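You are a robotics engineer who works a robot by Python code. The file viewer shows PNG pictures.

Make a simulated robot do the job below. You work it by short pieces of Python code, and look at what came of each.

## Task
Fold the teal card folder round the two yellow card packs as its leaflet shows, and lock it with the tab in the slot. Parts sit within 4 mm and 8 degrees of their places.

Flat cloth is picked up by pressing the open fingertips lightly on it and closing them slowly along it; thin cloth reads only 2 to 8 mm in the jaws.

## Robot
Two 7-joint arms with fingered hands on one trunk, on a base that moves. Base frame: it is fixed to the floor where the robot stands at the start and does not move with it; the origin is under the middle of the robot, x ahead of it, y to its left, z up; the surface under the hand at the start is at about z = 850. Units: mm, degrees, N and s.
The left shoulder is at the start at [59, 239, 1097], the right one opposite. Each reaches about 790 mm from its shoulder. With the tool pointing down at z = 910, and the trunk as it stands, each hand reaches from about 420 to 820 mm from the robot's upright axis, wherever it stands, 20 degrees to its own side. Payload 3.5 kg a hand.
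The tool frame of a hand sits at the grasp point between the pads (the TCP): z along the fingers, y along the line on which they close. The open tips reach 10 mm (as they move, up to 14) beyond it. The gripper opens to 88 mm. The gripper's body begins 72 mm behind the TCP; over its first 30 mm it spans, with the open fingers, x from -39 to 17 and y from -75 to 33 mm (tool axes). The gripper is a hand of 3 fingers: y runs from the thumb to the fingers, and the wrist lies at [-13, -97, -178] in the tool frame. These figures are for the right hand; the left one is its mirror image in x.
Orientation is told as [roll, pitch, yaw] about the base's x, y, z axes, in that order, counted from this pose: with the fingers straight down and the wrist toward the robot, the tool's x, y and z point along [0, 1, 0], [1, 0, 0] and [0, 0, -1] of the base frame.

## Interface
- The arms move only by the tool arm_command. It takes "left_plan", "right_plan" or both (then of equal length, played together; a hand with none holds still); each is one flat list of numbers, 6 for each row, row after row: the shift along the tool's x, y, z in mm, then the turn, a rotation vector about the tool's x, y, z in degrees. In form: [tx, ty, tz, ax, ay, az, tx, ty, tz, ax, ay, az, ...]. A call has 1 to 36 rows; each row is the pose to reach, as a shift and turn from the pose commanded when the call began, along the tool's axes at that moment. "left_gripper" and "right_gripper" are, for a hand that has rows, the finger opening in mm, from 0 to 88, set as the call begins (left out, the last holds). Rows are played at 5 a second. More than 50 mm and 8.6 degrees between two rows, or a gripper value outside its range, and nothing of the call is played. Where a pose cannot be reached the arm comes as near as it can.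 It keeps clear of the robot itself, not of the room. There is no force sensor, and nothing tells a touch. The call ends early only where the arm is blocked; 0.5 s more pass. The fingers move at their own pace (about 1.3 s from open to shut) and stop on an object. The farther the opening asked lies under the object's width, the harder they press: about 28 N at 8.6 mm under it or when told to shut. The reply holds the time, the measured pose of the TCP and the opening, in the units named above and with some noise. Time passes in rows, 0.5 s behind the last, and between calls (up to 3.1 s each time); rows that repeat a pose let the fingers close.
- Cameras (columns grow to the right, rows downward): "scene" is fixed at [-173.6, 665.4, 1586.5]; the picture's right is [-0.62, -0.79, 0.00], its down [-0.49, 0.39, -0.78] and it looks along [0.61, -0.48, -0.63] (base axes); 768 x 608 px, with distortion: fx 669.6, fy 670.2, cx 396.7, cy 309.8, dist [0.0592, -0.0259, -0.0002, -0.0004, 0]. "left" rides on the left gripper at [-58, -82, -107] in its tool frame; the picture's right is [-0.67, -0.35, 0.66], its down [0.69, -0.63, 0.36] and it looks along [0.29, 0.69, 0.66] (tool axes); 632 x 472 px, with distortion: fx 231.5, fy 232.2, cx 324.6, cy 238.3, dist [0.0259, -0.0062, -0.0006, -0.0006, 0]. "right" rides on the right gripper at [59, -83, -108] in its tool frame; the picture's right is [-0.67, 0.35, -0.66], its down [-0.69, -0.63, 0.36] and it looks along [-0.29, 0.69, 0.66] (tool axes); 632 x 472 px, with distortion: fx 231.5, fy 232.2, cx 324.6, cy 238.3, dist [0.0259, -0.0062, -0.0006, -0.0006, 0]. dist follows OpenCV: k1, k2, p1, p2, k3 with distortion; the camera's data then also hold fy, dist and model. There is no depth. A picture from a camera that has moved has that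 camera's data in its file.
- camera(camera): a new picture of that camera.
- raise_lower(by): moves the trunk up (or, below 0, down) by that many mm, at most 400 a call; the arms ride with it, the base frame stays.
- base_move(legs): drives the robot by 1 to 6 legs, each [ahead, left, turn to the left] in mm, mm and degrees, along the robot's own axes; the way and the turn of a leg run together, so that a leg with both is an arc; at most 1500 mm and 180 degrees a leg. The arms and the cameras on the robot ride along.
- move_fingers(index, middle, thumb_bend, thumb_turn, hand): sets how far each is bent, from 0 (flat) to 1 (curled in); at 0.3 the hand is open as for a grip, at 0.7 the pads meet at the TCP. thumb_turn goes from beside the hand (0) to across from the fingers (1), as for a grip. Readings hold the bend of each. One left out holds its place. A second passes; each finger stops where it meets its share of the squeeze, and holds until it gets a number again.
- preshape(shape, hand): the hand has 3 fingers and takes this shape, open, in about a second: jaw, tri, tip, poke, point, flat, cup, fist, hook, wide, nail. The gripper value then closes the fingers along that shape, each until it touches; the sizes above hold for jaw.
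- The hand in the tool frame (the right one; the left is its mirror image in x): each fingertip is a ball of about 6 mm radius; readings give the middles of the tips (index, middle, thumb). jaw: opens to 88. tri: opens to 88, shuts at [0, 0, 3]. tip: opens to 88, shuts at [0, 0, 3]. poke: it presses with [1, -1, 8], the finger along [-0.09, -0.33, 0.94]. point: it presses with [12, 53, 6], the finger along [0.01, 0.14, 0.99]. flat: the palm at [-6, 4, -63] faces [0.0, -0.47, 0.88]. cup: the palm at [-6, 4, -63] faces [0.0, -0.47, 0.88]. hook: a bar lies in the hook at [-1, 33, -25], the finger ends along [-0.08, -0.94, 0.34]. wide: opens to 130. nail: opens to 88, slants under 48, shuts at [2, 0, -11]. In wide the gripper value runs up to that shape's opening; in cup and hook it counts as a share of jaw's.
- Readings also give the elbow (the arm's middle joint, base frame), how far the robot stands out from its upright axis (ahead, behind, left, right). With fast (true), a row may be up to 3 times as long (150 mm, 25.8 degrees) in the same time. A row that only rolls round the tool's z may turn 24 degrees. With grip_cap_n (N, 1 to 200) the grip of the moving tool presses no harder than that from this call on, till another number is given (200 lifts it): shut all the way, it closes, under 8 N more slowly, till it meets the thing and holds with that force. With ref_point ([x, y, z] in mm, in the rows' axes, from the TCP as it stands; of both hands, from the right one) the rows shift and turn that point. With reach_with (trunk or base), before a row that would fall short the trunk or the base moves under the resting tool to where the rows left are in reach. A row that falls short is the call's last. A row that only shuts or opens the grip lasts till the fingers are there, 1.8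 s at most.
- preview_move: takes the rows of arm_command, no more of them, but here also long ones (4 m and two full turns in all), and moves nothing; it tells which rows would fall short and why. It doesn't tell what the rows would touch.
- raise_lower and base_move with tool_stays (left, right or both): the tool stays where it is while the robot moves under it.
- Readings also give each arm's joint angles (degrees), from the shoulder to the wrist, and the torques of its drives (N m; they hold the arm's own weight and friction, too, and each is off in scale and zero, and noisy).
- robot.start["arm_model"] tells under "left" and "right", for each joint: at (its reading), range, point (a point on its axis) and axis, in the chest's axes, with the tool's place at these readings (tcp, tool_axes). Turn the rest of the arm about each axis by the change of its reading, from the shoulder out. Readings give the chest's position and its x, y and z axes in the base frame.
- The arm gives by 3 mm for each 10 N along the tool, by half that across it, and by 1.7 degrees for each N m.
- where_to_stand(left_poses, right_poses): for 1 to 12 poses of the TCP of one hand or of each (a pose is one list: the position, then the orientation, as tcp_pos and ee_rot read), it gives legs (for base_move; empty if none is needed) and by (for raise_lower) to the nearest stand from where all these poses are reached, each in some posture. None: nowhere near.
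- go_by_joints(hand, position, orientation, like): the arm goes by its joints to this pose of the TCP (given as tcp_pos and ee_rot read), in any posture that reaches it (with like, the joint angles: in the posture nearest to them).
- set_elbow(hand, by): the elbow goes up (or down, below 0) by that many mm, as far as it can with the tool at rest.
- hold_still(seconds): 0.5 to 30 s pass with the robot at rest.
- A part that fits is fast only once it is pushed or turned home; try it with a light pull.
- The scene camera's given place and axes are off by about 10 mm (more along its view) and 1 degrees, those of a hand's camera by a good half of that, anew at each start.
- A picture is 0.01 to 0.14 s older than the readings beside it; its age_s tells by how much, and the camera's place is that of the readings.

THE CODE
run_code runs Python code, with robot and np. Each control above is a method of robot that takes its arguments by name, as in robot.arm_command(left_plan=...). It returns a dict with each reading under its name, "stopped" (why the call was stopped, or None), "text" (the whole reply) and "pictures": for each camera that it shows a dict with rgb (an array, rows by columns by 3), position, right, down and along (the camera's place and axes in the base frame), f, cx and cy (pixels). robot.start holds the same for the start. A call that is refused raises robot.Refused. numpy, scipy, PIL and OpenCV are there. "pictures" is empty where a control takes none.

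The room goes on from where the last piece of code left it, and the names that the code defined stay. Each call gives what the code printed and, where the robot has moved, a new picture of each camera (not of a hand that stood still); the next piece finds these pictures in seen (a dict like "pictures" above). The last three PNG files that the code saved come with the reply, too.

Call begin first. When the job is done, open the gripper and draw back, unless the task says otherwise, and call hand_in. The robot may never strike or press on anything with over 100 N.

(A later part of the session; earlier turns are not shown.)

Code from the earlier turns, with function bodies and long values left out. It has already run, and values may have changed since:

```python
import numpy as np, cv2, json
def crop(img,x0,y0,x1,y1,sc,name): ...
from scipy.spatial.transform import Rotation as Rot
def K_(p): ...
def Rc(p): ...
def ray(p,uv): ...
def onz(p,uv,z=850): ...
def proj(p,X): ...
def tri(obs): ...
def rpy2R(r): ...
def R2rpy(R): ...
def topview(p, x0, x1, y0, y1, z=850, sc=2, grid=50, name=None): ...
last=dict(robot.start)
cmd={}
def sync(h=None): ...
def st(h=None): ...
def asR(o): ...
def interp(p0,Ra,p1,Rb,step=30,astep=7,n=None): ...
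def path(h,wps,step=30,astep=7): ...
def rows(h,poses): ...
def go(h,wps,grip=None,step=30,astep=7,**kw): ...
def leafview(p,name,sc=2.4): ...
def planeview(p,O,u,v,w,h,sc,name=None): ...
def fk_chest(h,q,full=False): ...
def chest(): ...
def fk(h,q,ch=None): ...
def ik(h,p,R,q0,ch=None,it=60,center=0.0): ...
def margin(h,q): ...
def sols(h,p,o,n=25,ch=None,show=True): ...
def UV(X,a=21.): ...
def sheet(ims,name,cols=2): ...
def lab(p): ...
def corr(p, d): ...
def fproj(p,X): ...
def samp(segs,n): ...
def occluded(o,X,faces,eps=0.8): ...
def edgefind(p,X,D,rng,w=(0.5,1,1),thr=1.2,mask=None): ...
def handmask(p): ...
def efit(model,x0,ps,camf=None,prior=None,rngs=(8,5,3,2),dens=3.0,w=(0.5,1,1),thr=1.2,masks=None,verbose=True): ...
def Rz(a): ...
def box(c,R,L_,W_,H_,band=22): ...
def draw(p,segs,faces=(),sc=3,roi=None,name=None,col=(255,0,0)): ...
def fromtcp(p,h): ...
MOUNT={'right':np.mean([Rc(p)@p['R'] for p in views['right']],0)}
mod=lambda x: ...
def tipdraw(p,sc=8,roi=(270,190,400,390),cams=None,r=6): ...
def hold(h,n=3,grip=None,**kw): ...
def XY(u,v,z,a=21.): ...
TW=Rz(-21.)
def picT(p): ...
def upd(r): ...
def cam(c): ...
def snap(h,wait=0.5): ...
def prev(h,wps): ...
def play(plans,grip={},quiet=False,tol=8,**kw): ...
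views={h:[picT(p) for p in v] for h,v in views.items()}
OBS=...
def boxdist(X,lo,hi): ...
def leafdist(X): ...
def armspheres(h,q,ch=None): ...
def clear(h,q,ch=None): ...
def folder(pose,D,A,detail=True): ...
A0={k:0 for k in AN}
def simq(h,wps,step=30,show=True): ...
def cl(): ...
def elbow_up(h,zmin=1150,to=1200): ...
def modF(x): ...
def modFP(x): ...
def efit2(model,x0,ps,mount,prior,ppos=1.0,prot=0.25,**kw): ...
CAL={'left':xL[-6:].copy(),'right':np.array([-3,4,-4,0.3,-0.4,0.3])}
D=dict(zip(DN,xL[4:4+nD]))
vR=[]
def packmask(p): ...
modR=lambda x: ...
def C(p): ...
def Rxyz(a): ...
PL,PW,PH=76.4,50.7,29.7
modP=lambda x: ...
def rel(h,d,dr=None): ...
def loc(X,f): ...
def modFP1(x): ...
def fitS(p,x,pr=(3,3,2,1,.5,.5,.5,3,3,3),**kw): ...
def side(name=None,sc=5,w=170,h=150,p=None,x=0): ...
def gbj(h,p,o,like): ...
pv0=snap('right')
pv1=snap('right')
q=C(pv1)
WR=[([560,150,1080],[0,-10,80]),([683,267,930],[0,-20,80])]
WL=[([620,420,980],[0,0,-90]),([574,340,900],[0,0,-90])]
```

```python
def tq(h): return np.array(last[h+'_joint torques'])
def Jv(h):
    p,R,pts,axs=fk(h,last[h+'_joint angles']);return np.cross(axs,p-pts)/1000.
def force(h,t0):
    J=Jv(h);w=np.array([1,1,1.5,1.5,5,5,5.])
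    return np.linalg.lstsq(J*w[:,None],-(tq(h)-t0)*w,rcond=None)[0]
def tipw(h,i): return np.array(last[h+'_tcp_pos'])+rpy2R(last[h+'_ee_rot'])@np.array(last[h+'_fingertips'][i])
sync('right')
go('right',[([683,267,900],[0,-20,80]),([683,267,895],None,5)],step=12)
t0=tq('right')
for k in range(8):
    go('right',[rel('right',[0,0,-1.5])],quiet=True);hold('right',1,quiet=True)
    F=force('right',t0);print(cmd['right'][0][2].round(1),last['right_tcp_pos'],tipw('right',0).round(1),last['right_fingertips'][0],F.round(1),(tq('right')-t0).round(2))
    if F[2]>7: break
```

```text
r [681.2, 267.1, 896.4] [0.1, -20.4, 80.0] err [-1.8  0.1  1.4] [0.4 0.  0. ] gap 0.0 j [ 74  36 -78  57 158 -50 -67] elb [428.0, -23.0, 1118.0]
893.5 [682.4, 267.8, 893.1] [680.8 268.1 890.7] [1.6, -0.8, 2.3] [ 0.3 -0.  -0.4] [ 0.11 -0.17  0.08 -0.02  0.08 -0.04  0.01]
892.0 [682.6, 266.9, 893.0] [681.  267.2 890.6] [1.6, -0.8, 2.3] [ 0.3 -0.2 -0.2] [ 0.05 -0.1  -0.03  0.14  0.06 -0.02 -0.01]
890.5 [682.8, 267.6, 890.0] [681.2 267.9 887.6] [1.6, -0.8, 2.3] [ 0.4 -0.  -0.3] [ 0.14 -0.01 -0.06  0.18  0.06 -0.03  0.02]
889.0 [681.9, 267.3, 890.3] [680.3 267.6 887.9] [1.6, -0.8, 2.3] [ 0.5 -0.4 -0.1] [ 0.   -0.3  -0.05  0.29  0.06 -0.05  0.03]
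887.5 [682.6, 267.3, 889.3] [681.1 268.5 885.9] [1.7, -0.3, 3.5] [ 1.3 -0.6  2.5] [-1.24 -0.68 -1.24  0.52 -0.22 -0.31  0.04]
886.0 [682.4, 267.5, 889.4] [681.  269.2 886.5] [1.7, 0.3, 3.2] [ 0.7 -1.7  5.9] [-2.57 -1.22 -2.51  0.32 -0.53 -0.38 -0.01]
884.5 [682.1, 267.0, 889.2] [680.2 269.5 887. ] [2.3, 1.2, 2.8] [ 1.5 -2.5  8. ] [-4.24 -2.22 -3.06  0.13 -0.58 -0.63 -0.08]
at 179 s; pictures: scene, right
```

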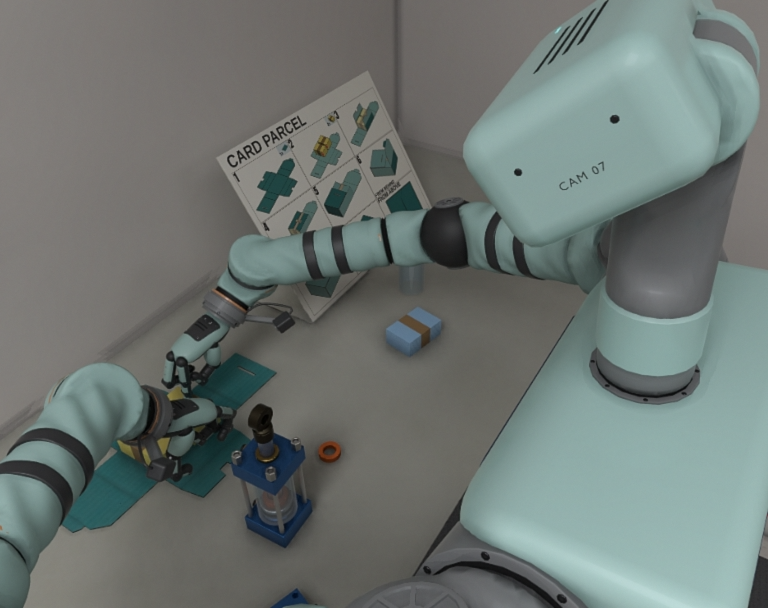

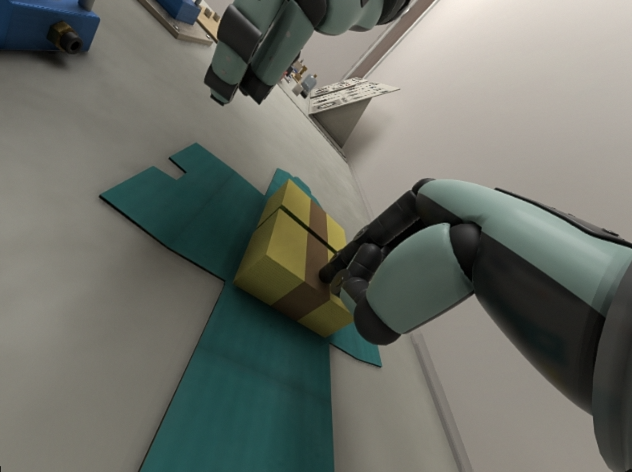

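```python
sync('left')
go('left',[([574,341,870],[0,0,-90.4],15),([574,341,855],None,8)]);cl()
pl=snap('left');pr_=snap('right',0)
ST=dict(pose=np.array([678,311.3,850.7,-0.45]),A=dict(A0),pk=np.array([[0.27,28.57,0.1],[-0.4,-29.66,0.2]]))
def state_model(pose,A,pk,detail=False):
    s1,f1,fr=folder(pose,D,A,detail);segs,faces=list(s1),list(f1)
    for b in pk:
        s2,f2=box(np.array(pose[:3])+Rz(pose[3])@[b[0],b[1],PH],Rz(pose[3]+b[2]),PL,PW,PH,21.5);segs+=s2;faces+=f2
    return segs,faces
def colmask(p):
    l=lab(p);teal=(l[...,1]<-9)&(l[...,2]<3)&(l[...,0]<60);yel=(l[...,2]>12)
    near=cv2.dilate((teal|yel).astype(np.uint8),np.ones((9,9),np.uint8))>0
    return ~near
def fitA(ps,names,pose=True,pk=False,rngs=(6,4,2.5),aprior=15,masks=None,store=True,pp=(2,2,0.5,1.5),verbose=True):
    n=len(names)
    def mdl(x):
        A=dict(ST['A']);A.update(zip(names,x[4:4+n]));return state_model(x[:4],A,x[4+n:].reshape(2,3))
    x0=list(ST['pose'])+[ST['A'][k] for k in names]+list(ST['pk'].ravel())
    pr=(list(pp) if pose else [.01]*4)+[aprior]*n+([2,2,2]*2 if pk else [.01]*6)
    qs=[C(p) if p.get('hand') in CAL else p for p in ps]
    x,dv=efit2(mdl,x0,qs,lambda p,x:p,pr,ppos=1.0,prot=0.15,rngs=rngs,dens=4,masks=masks or [handmask(p)|colmask(p) for p in ps],verbose=verbose)
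    if store: ST['pose']=x[:4];ST['A'].update(zip(names,x[4:4+n]));ST['pk']=x[4+n:].reshape(2,3)
    print('pose',x[:4].round(1),dict(zip(names,x[4:4+n].round(1).tolist())),'pk',x[4+n:].round(1) if pk else '', 'dv',dv[:,:3].round(1).tolist())
    return [corr(q,d) for q,d in zip(qs,dv)]
def bright(im,g=0.6): return np.clip(255*(im/255.)**g,0,255).astype(np.uint8)
def zoom(p,X,r=60,sc=6,model=False,tips=None,g=0.6):
    q=C(p) if p.get('hand') in CAL and not p.get('corrected') else p
    u,v=fproj(q,X)[0];H,W=p['rgb'].shape[:2];u=int(np.clip(u,r,W-r));v=int(np.clip(v,r,H-r))
    q=dict(q);q['rgb']=bright(p['rgb'],g)
    segs,faces=state_model(ST['pose'],ST['A'],ST['pk']) if model else ([(np.zeros(3),np.ones(3))],[])
    return draw(q,segs,faces,sc=sc,roi=(u-r,v-r,u+r,v+r))
qs=fitA([pl,pr_],[])
sheet([zoom(pl,[574,335,851],70,5,True),zoom(pr_,[574,335,851],70,5,True)],'a.png')
print([loc(tipw('left',i),ST['pose']).round(1) for i in(0,2)])
```

```text
l [571.8, 342.0, 853.0] [-0.5, -0.1, -90.1] err [-2.2  1.  -2. ] [-0.1  0.5  0.3] gap 46.9 j [ 70  40 -76  83 117 -54 -31] elb [413.0, 656.0, 1113.0]
clear {'left': ('cyl', 29), 'right': ('leaf', 70)}
n [177, 311] med|r| 0.172 inl 0.94
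pose [678.9 311.5 850.7  -0.4] {} pk  dv [[-0.1, 1.0, 1.5], [-0.4, -0.9, -0.5]]
[array([-107.9,    0.5,   12.3]), array([-108.8,   59.5,   13.7])]
at 181 s; pictures: scene, left, a.png
```

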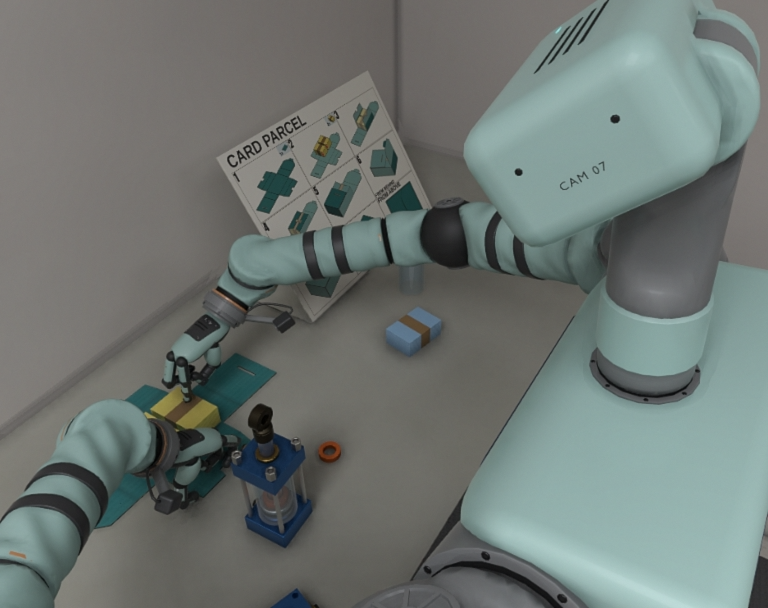

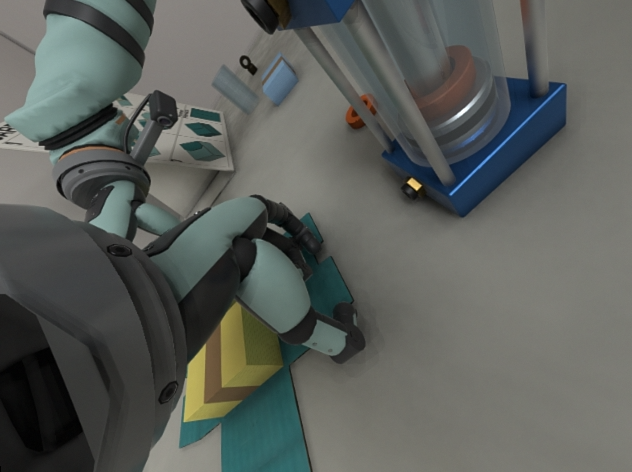

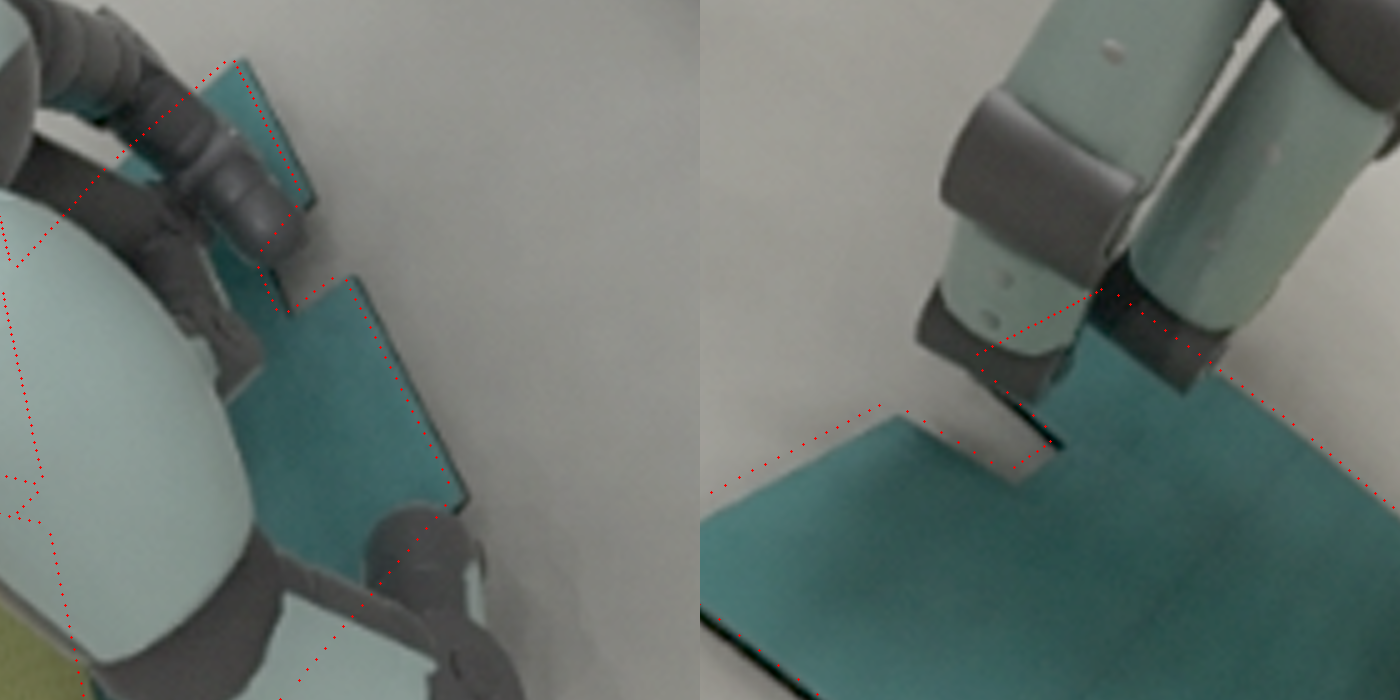

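```python
def touch(h,d=(0,0,-1),step=1.0,n=12,Fmax=4,show=True):
    d=np.array(d,float);d/=np.linalg.norm(d)
    go(h,[rel(h,d*step)],quiet=True);hold(h,1,quiet=True);t0=tq(h)
    for k in range(n):
        go(h,[rel(h,d*step)],quiet=True);hold(h,1,quiet=True)
        F=force(h,t0)
        if show: print(cmd[h][0].round(1),last[h+'_tcp_pos'],last[h+'_fingertips'][0],last[h+'_fingertips'][2],F.round(1))
        if -F@d>Fmax: break
    return t0
go('left',[rel('left',[2.5,0,0])],quiet=True)
t0L=touch('left',n=14,Fmax=4)
pl=snap('left');pr_=snap('right',0)
sheet([zoom(pl,[574,335,851],70,5),zoom(pr_,[574,335,851],70,5)],'a.png')
```

```text
[576.5 341.  853. ] [575.9, 343.2, 851.8] [-0.6, 28.8, -9.8] [-1.2, -30.2, -11.3] [ 0.1  0.1 -0.2]
[576.5 341.  852. ] [576.9, 345.7, 849.3] [-0.6, 28.8, -9.8] [-1.2, -30.2, -11.3] [-0.   0.2  0.2]
[576.5 341.  851. ] [577.5, 343.1, 850.0] [-0.6, 28.8, -9.8] [-1.2, -30.2, -11.3] [-0.1  0.2  0.4]
[576.5 341.  850. ] [576.7, 344.2, 847.0] [-0.6, 28.8, -9.8] [-1.2, -30.2, -11.3] [ 0.  0. -0.]
[576.5 341.  849. ] [576.7, 344.2, 847.0] [-0.6, 28.8, -9.8] [-1.2, -30.2, -11.3] [0.1 0.2 0.1]
[576.5 341.  848. ] [574.9, 343.9, 845.6] [-0.6, 28.8, -9.8] [-0.3, -29.8, -10.5] [0.3 0.  2. ]
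[576.5 341.  847. ] [575.0, 343.8, 845.1] [0.2, 28.9, -11.2] [0.5, -29.1, -11.1] [-0.6  0.4  4.2]
at 189 s; pictures: scene, left, a.png
```

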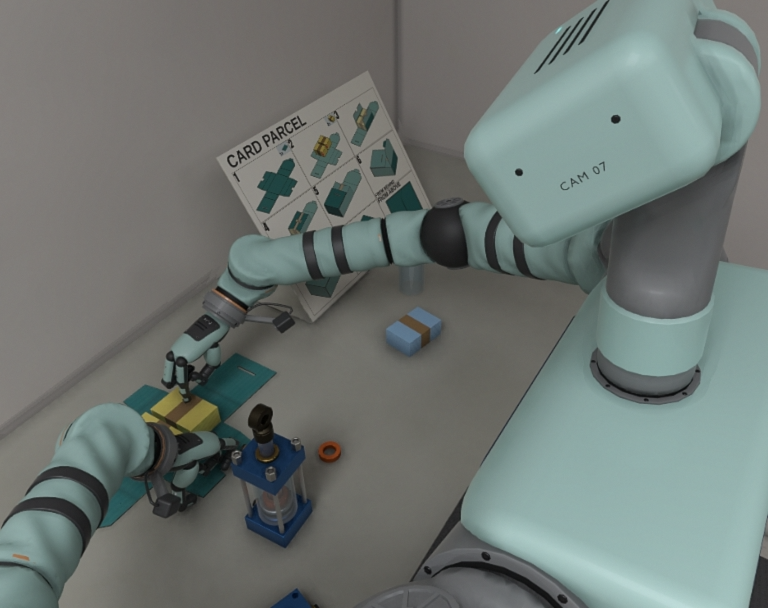

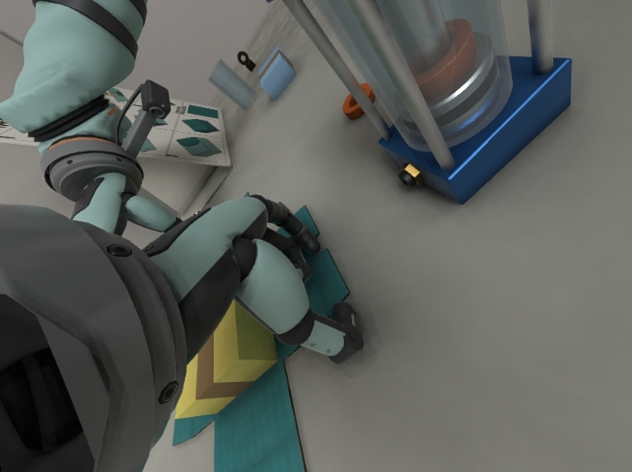

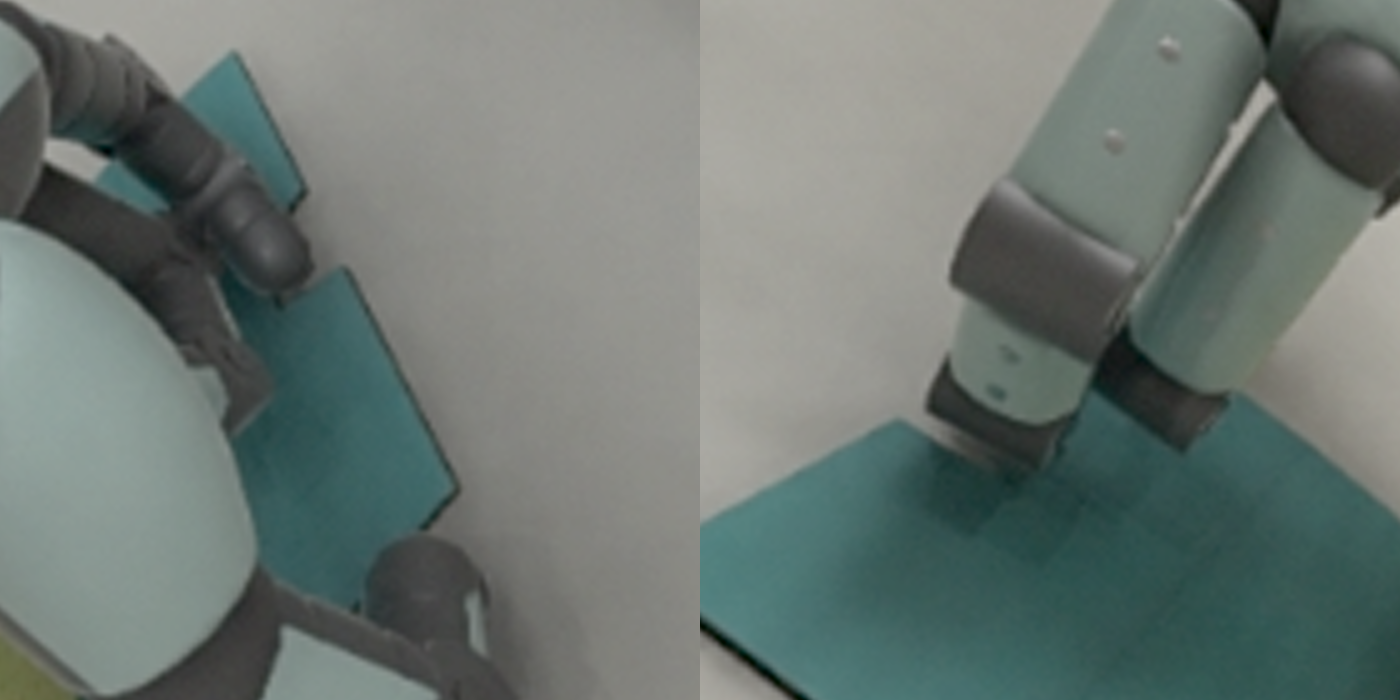

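```python
hold('left',8,grip=0,grip_cap_n=5);print(last['left_fingertips'],force('left',t0L).round(1))
pl=snap('left');pr_=snap('right',0)
a=[zoom(pl,[574,335,851],70,5),zoom(pr_,[574,335,851],70,5)]
print(last['left_finger_gap'],last['left_fingertips'])
sheet(a,'a.png')
```

```text
l [575.9, 343.9, 847.4] [-0.4, -0.3, -90.0] err [-0.6  2.9  0.4] [-0.3  0.4  0.4] gap 39.0 j [ 69  39 -76  81 117 -54 -33] elb [413.0, 658.0, 1102.0]
[[-1.0, 26.9, -10.6], [7.7, -2.0, -47.9], [0.2, -24.6, -10.9]] [ 0.2 -2.9  3.2]
39.0 [[-1.0, 26.9, -10.6], [7.7, -2.0, -47.9], [0.2, -24.6, -10.9]]
at 192 s; pictures: scene, left, a.png
```

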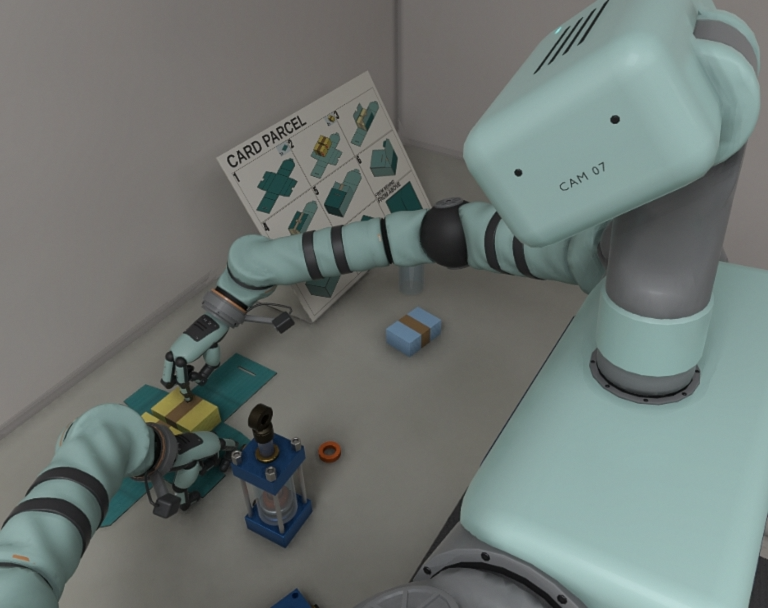

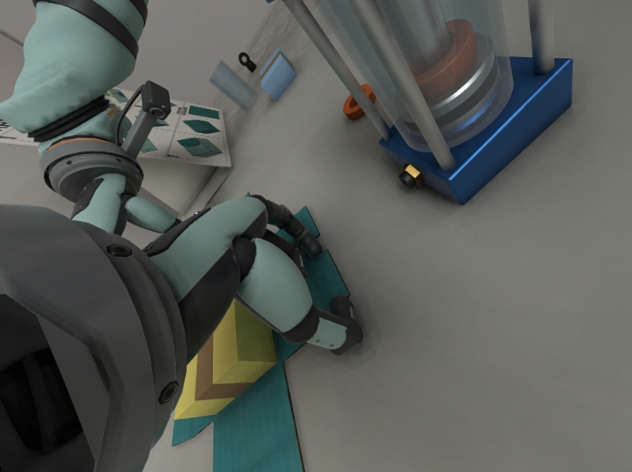

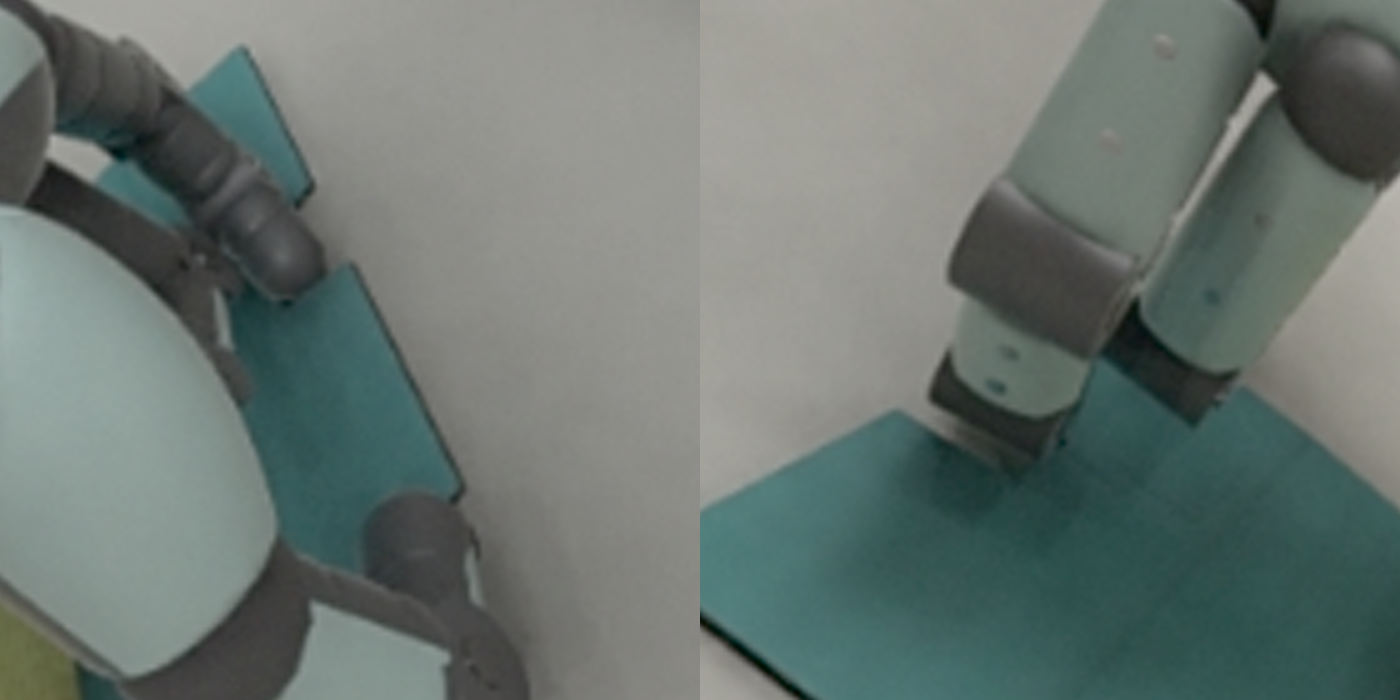

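```python
def W_(b,a,z): 
    f=ST['pose'];return np.array(f[:3])+Rz(f[3])@np.array([b,a,z],float)
def arc(h,piv,ax,angs,frac=1.0,pt=None,base=None):
    # turn the hand's point pt (tool frame) about the axis through piv; the hand itself turns by frac of the angle
    p,R=base or cmd[h];pt=np.zeros(3) if pt is None else np.array(pt,float);X=p+R@pt;ax=np.array(ax,float)/np.linalg.norm(ax);out=[]
    for a in angs:
        Q=Rot.from_rotvec(ax*np.radians(a)).as_matrix();Qf=Rot.from_rotvec(ax*np.radians(a*frac)).as_matrix();R2=Qf@R
        out.append((piv+Q@(X-piv)-R2@pt,R2))
    return out
axV=Rz(ST['pose'][3])@[0,1,0];axU=Rz(ST['pose'][3])@[1,0,0]
b0=(cmd['left'][0]+[0,-0.5,1.5],cmd['left'][1]);pivN=W_(-42.15,0,0)+(cmd['left'][0]-np.array([576,343.5,845.6]))
play({'left':arc('left',pivN,axV,[0,2,4,6,8,10],1.0,[0,0,-4],b0)})
pl=snap('left');pr_=snap('right',0);print(last['left_fingertips'],force('left',t0L).round(1))
sheet([zoom(pl,[574,335,861],70,5),zoom(pr_,[574,335,861],70,5)],'a.png')
```

```text
l [575.3, 342.8, 858.0] [-10.4, 0.1, -90.3] err [-1.5  2.3 -1.1] [0.1 0.4 0.1] gap 37.3 j [ 71  36 -74  72 131 -67 -33] elb [423.0, 637.0, 1106.0]
[[-1.4, 25.2, -9.2], [7.7, -2.0, -47.9], [-1.6, -25.6, -10.5]] [ 0.5 -0.4 -1.2]
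at 194 s; pictures: scene, left, a.png
```

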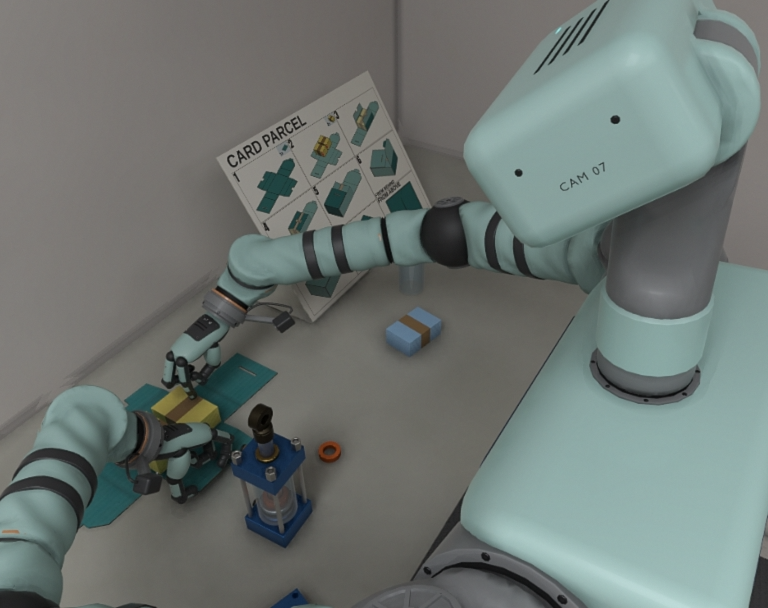

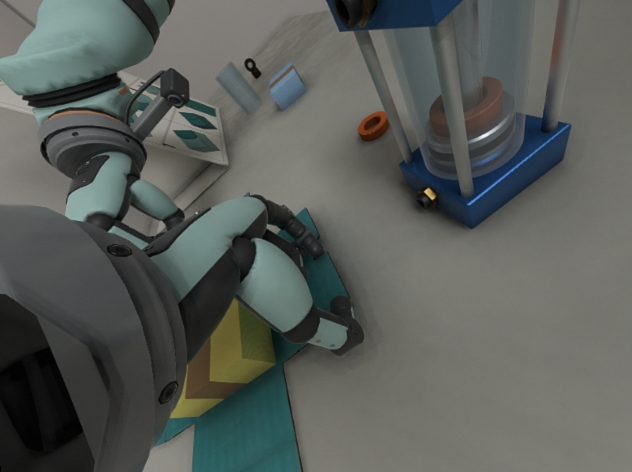

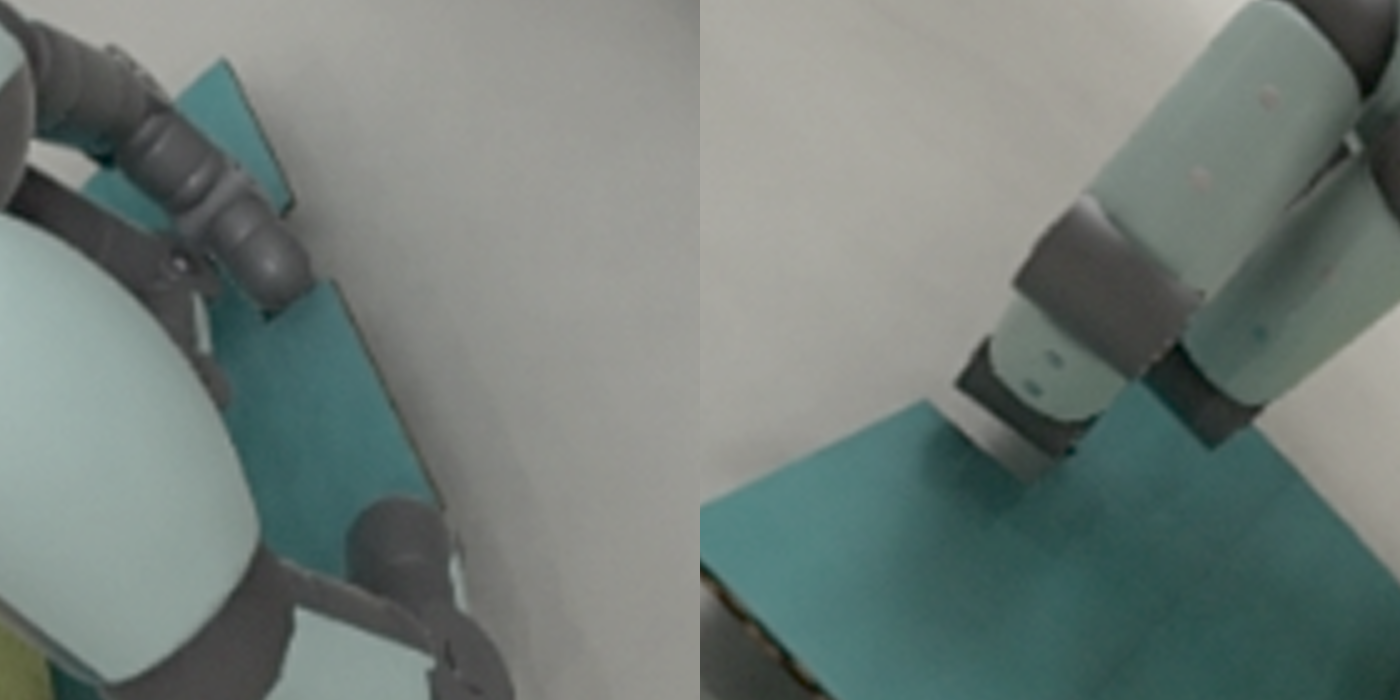

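```python
def simp(h,poses):
    q=np.array(last[h+'_joint angles'],float);out=[]
    for p,R in poses:
        q,e,a=ik(h,p,R,q);out.append((q.round().astype(int).tolist(),round(e,1),clear(h,q)))
    return out
for o in simp('left',arc('left',pivN,axV,range(15,70,10),1.0,[0,0,-4],b0)): print(o)
play({'left':arc('left',pivN,axV,np.arange(12,31,3),1.0,[0,0,-4],b0)})
pl=snap('left');pr_=snap('right',0);print(last['left_fingertips'],force('left',t0L).round(1))
ST['A']['n1']=29
qs=fitA([pl,pr_],['n1','n2'])
sheet([zoom(pl,[584,335,881],70,5,True),zoom(pr_,[594,315,871],100,3.5,True)],'a.png')
```

```text
([72, 33, -74, 65, 138, -73, -33], np.float64(0.0), ('cyl', 46))
([75, 27, -74, 50, 151, -88, -31], np.float64(0.2), ('rods', 53))
([78, 14, -72, 22, 164, -110, -27], np.float64(0.2), ('rods', 71))
([75, 14, -62, 22, 163, -122, -14], np.float64(29.9), ('rods', 62))
([73, 13, -54, 22, 163, -134, 1], np.float64(58.8), ('rods', 54))
([69, 10, -30, 22, 164, -154, 26], np.float64(83.5), ('rods', 43))
l [583.6, 343.7, 877.1] [-30.3, 0.1, -90.5] err [ 0.8  3.2 -2.4] [ 0.1  0.3 -0.1] gap 19.9 j [ 74  23 -70  42 154 -98 -27] elb [433.0, 570.0, 1099.0]
[[-2.1, 3.0, -9.8], [8.3, -3.5, -39.9], [-1.7, -7.6, -10.5]] [ 0.9 -0.5 -0.6]
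n [65, 273] med|r| 0.164 inl 0.91
pose [679.4 310.5 850.7  -1.7] {'n1': 20.1, 'n2': 20.7} pk  dv [[-0.8, 0.1, -0.1], [-1.0, -0.6, -0.1]]
at 197 s; pictures: scene, left, a.png
```

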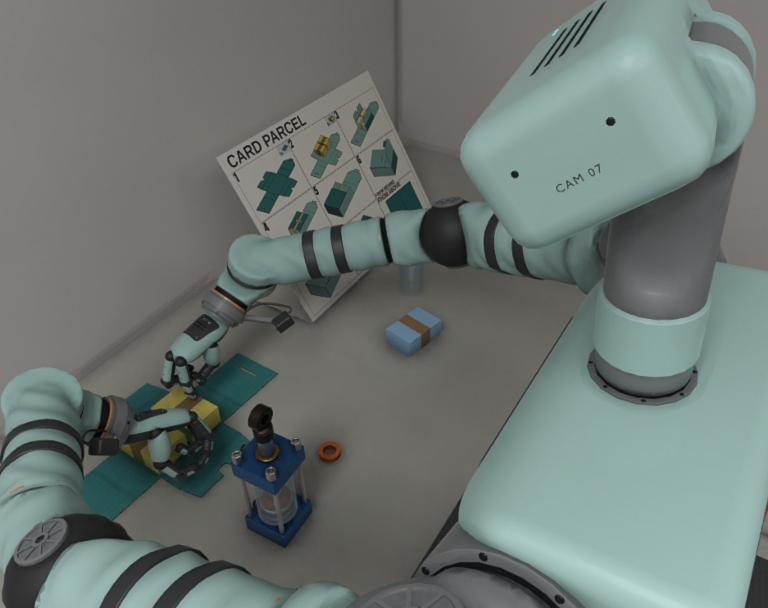

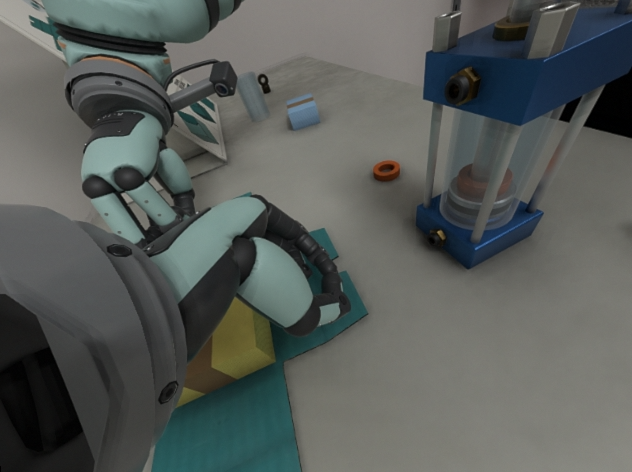

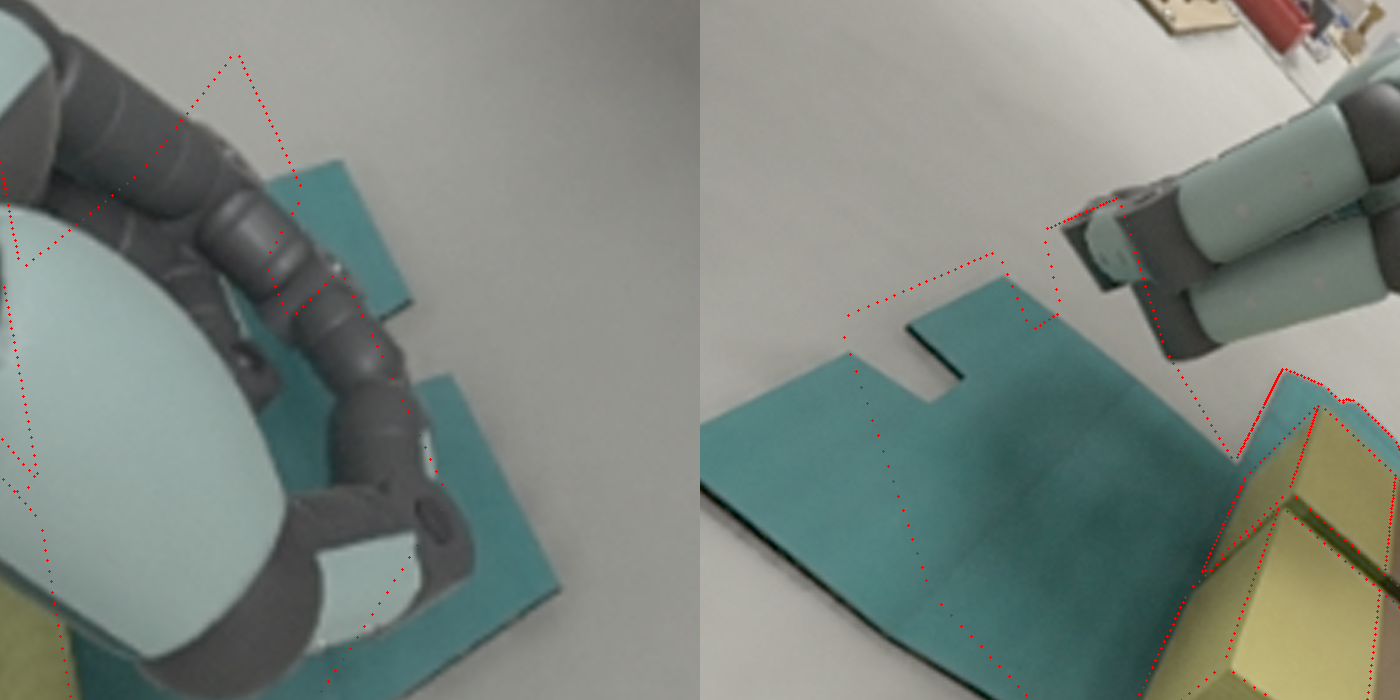

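```python
ST['A']['n1']=1;ST['A']['n2']=0
qs=fitA([pl,pr_],['n1','n2'],pk=True,rngs=(8,6,4,2.5))
for q in qs: q['corrected']=True
sheet([zoom(qs[0],[584,335,861],100,3.5,True),zoom(qs[1],[620,315,861],175,2,True)],'a.png')
```

```text
n [84, 327] med|r| 0.121 inl 0.94
pose [679.9 310.7 850.7  -1.8] {'n1': -0.7, 'n2': 1.9} pk [  0.2  28.3   0.2  -0.6 -30.5   0.4] dv [[-1.5, 0.1, -0.6], [-0.6, -0.1, -1.0]]
at 197 s; pictures: a.png
```

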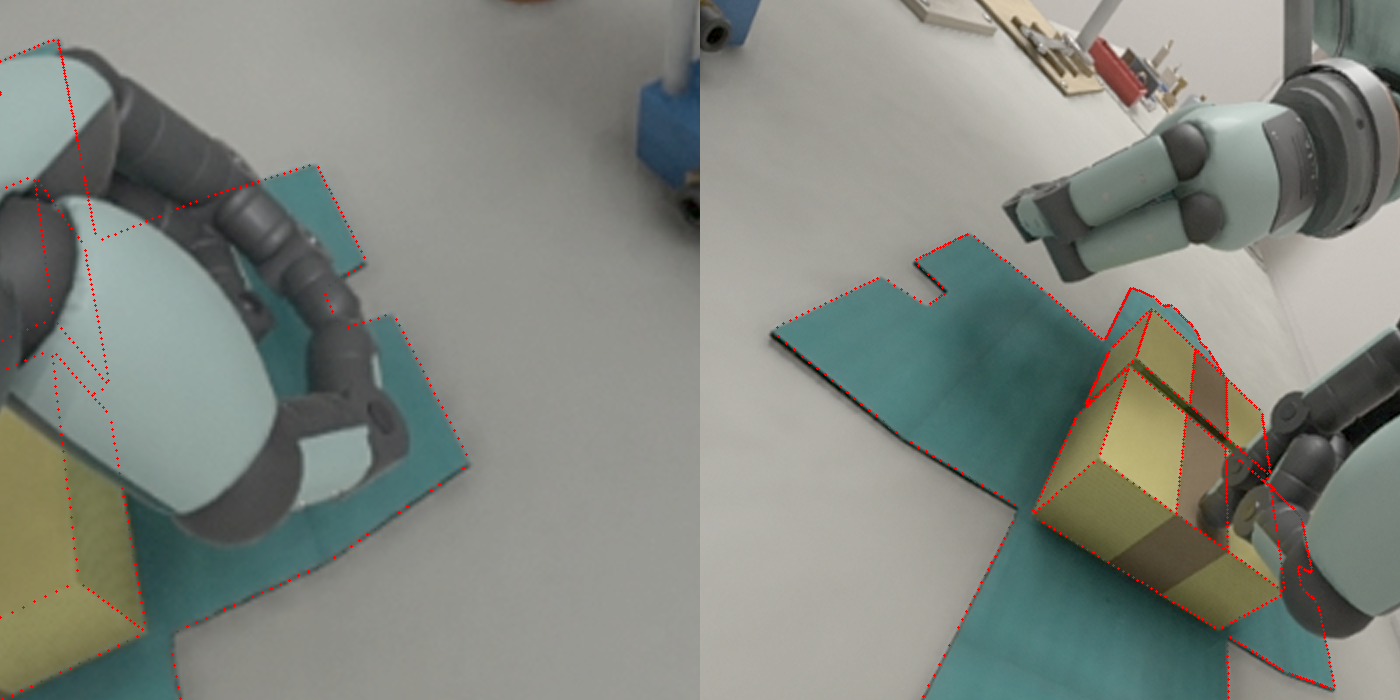

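```python
yaw=ST['pose'][3]
tgt=W_(-103.8,29.4,0)+[0.6,-0.7,0]
go('left',[([584,343,885],[-15,0,-91]),(np.r_[tgt[:2],870],[0,0,-90+yaw])],grip=46,step=10,astep=5)
hold('left',4,quiet=True)
rs=[]
for dz in(-6,-6,-4):
    go('left',[rel('left',[0,0,dz])],quiet=True);hold('left',1,quiet=True);rs.append(np.array(last['left_tcp_pos'])-cmd['left'][0])
print(np.round(rs,1),last['left_fingertips'])
pl=snap('left');pr_=snap('right',0)
def selfpose(p,names=(),**kw):
    # folder pose as this camera alone sees it, and the hand's true pose from the camera's place
    h=p['hand'];q=C(p);n=len(names)
    def mdl(x):
        A=dict(ST['A']);A.update(zip(names,x[4:]));return state_model(x[:4],A,ST['pk'])
    x=efit(mdl,list(ST['pose'])+[ST['A'][k] for k in names],[q],prior=[3,3,2,1]+[10]*n,rngs=kw.get('rngs',(6,4,2.5)),masks=[handmask(p)|colmask(p)],verbose=False)
    Rt=Rc(p).T@MOUNT[h];tc=p['position']-Rt@MPOS[h]
    tips=[loc(tc+Rt@t,x).round(1) for t in p['tips']]
    return x,loc(tc,x),tips
MPOS={'left':np.mean([p['R'].T@(p['position']-p['tcp']) for p in views['left']],0),'right':np.mean([p['R'].T@(p['position']-p['tcp']) for p in vR+views['right']],0)}
print(MPOS)
ST['A']['n1']=0;ST['A']['n2']=0
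print(selfpose(pl))
sheet([zoom(pl,[574,335,851],70,5),zoom(pr_,[574,335,851],70,5)],'a.png')
```

```text
l [576.5, 346.1, 868.5] [-0.1, -0.1, -91.7] err [-1.1  3.5 -1.5] [-0.1  0.1  0.1] gap 47.3 j [ 64  38 -63  82 113 -67 -28] elb [399.0, 657.0, 1084.0]
[[ 0.6  2.9 -1.5]
 [ 0.6  3.2 -1.4]
 [-1.4  4.  -2. ]] [[-0.7, 29.8, -10.2], [8.3, -3.5, -39.9], [0.1, -30.0, -11.0]]
{'left': array([ -57.69891284,  -82.23711956, -107.62736488]), 'right': array([  59.70940513,  -83.13471588, -106.97372021])}
(array([678.94036343, 310.33784285, 851.90992704,  -2.08932259]), array([-103.91264769,   32.19584076,   -0.3372163 ]), [array([-104.3,    2.4,    9.9]), array([-95.4,  35.8,  39.5]), array([-104. ,   62.2,   10.6])])
at 203 s; pictures: scene, left, a.png
```

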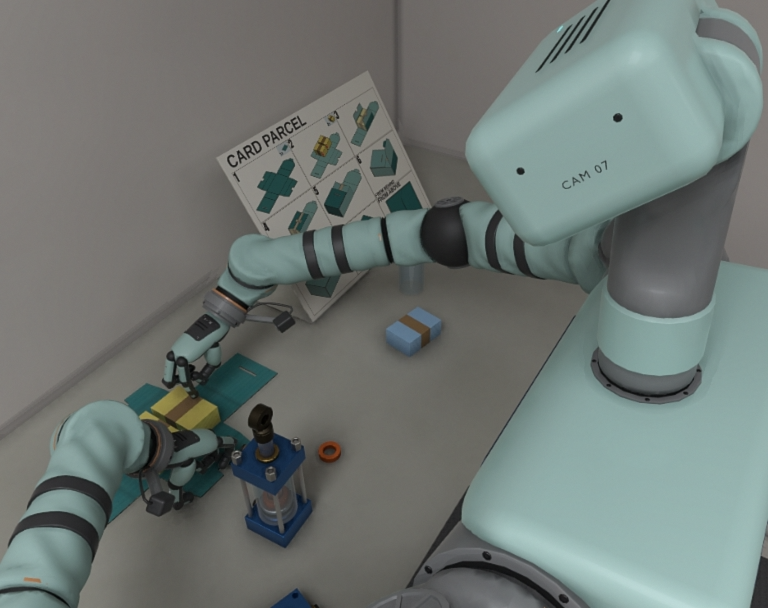

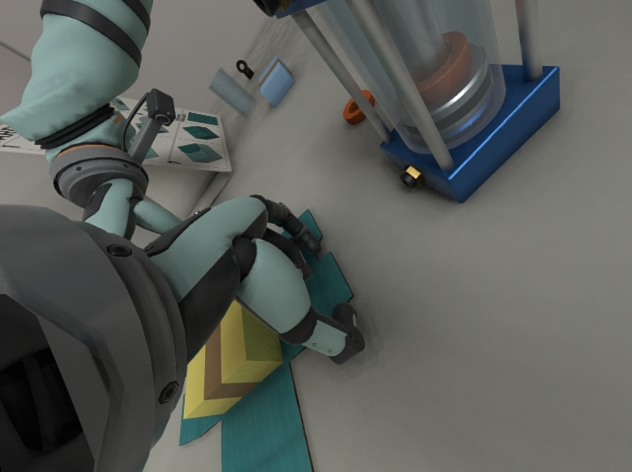

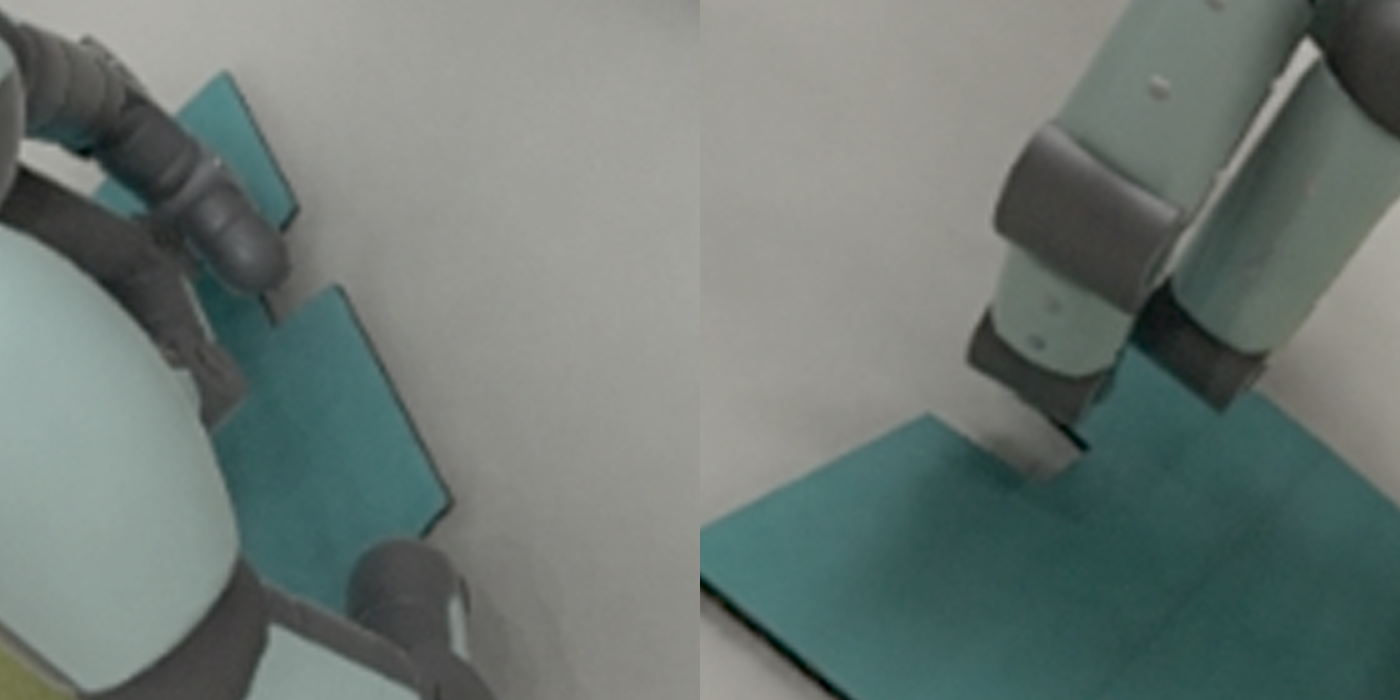

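```python
def shiftcmd(h,d): cmd[h]=(cmd[h][0]+np.array(d,float),cmd[h][1])
shiftcmd('left',[0,3.3,-1.6])
go('left',[rel('left',[0.3,-2.9,0])],quiet=True)
t0L=touch('left',n=14,Fmax=4)
hold('left',8,grip=0,grip_cap_n=6);print(last['left_fingertips'],force('left',t0L).round(1))
pl=snap('left');print(selfpose(pl,['n1']))
axV=Rz(ST['pose'][3])@[0,1,0];axU=Rz(ST['pose'][3])@[1,0,0]
b0=(cmd['left'][0]+[0,0,1.3],cmd['left'][1]);pivN=W_(-42.15,0,-0.7)
a=[zoom(pl,[574,335,851],70,5)]
for angs in([0,2,4],[6,8]):
    play({'left':arc('left',pivN,axV,angs,1.0,[0,0,-4],b0)});hold('left',2,quiet=True,grip=0,grip_cap_n=10)
    pl=snap('left');pr_=snap('right',0);print(last['left_finger_gap'],last['left_fingertips'],force('left',t0L).round(1));ST['A']['n1']=angs[-1];print(selfpose(pl,['n1','n2']))
    a+=[zoom(pl,[574,335,851],70,5)]
sheet(a+[zoom(pr_,[574,335,861],70,5)],'a.png')
```

```text
[577.9 343.  850.4] [577.1, 342.8, 850.1] [-0.7, 29.8, -10.2] [0.1, -30.0, -11.0] [-0.1  0.6  0.5]
[577.9 343.  849.4] [577.8, 341.9, 848.6] [-0.7, 29.8, -10.2] [0.1, -30.0, -11.0] [-0.2  0.5  0.6]
[577.9 343.  848.4] [577.1, 342.9, 847.5] [-0.7, 29.8, -10.2] [0.1, -30.0, -11.0] [-0.1  0.5  0.3]
[577.9 343.  847.4] [577.7, 342.3, 847.7] [-0.7, 29.8, -10.2] [0.1, -30.0, -11.0] [ 0.2  0.1 -0.2]
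[577.9 343.  846.4] [578.6, 341.2, 847.5] [-0.7, 29.8, -10.2] [0.1, -30.0, -11.0] [-0.2  0.6  1.6]
[577.9 343.  845.4] [578.0, 342.4, 846.2] [0.1, 28.9, -10.7] [-0.1, -29.0, -11.0] [-0.3 -0.2  2.9]
[577.9 343.  844.4] [577.7, 341.8, 846.1] [-0.6, 28.6, -11.2] [-0.1, -29.9, -11.0] [ 1.3 -0.2  5.5]
l [577.7, 342.3, 845.6] [-0.2, -0.2, -91.5] err [-0.2 -0.7  1.2] [-0.2  0.2  0.3] gap 37.9 j [ 62  36 -64  80 112 -65 -31] elb [401.0, 649.0, 1068.0]
[[-1.2, 23.5, -11.3], [8.9, -2.9, -47.6], [-1.0, -26.2, -11.2]] [0.4 1.5 4.8]
(array([679.05430986, 309.30457504, 851.85391376,  -1.99908438,  -0.79919875]), array([-103.49373837,   29.4362694 ,   -6.6575456 ]), [array([-104.4,    6. ,    4.8]), array([-95.5,  32.3,  42.5]), array([-104.7,   55.7,    4.4])])
l [577.7, 343.2, 849.5] [-4.2, 0.0, -91.5] err [-0.1  0.2 -0.4] [0.  0.2 0.3] gap 37.8 j [ 64  35 -64  76 117 -69 -30] elb [405.0, 645.0, 1075.0]
37.1 [[-0.4, 23.8, -10.0], [7.4, -2.3, -48.0], [-1.0, -26.2, -11.2]] [-1.4  0.6  0.1]
(array([679.98784132, 310.67579525, 851.92595247,  -1.8630958 ,   4.69125921,  -1.36653265]), array([-104.71149853,   29.81625202,   -1.08598267]), [array([-104.2,    6. ,    8.9]), array([-93.7,  32.2,  46.2]), array([-105. ,   56. ,   10.2])])
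l [577.1, 344.2, 853.2] [-8.1, -0.3, -91.6] err [-0.8  1.2 -1. ] [-0.3  0.1  0.2] gap 37.1 j [ 65  33 -63  72 122 -73 -30] elb [411.0, 636.0, 1079.0]
37.1 [[-0.4, 23.8, -10.0], [8.2, -2.4, -47.0], [-0.2, -26.4, -10.6]] [-0.5  0.8  0.1]
(array([679.37827648, 309.68812551, 850.75406015,  -2.01770098,   7.50382237,  -0.97974025]), array([-104.8985152 ,   29.80956836,    2.23501632]), [array([-103.7,    6.1,   12.3]), array([-90.1,  32.5,  47.6]), array([-103.8,   56.3,   12.7])])
at 218 s; pictures: scene, left, a.png
```

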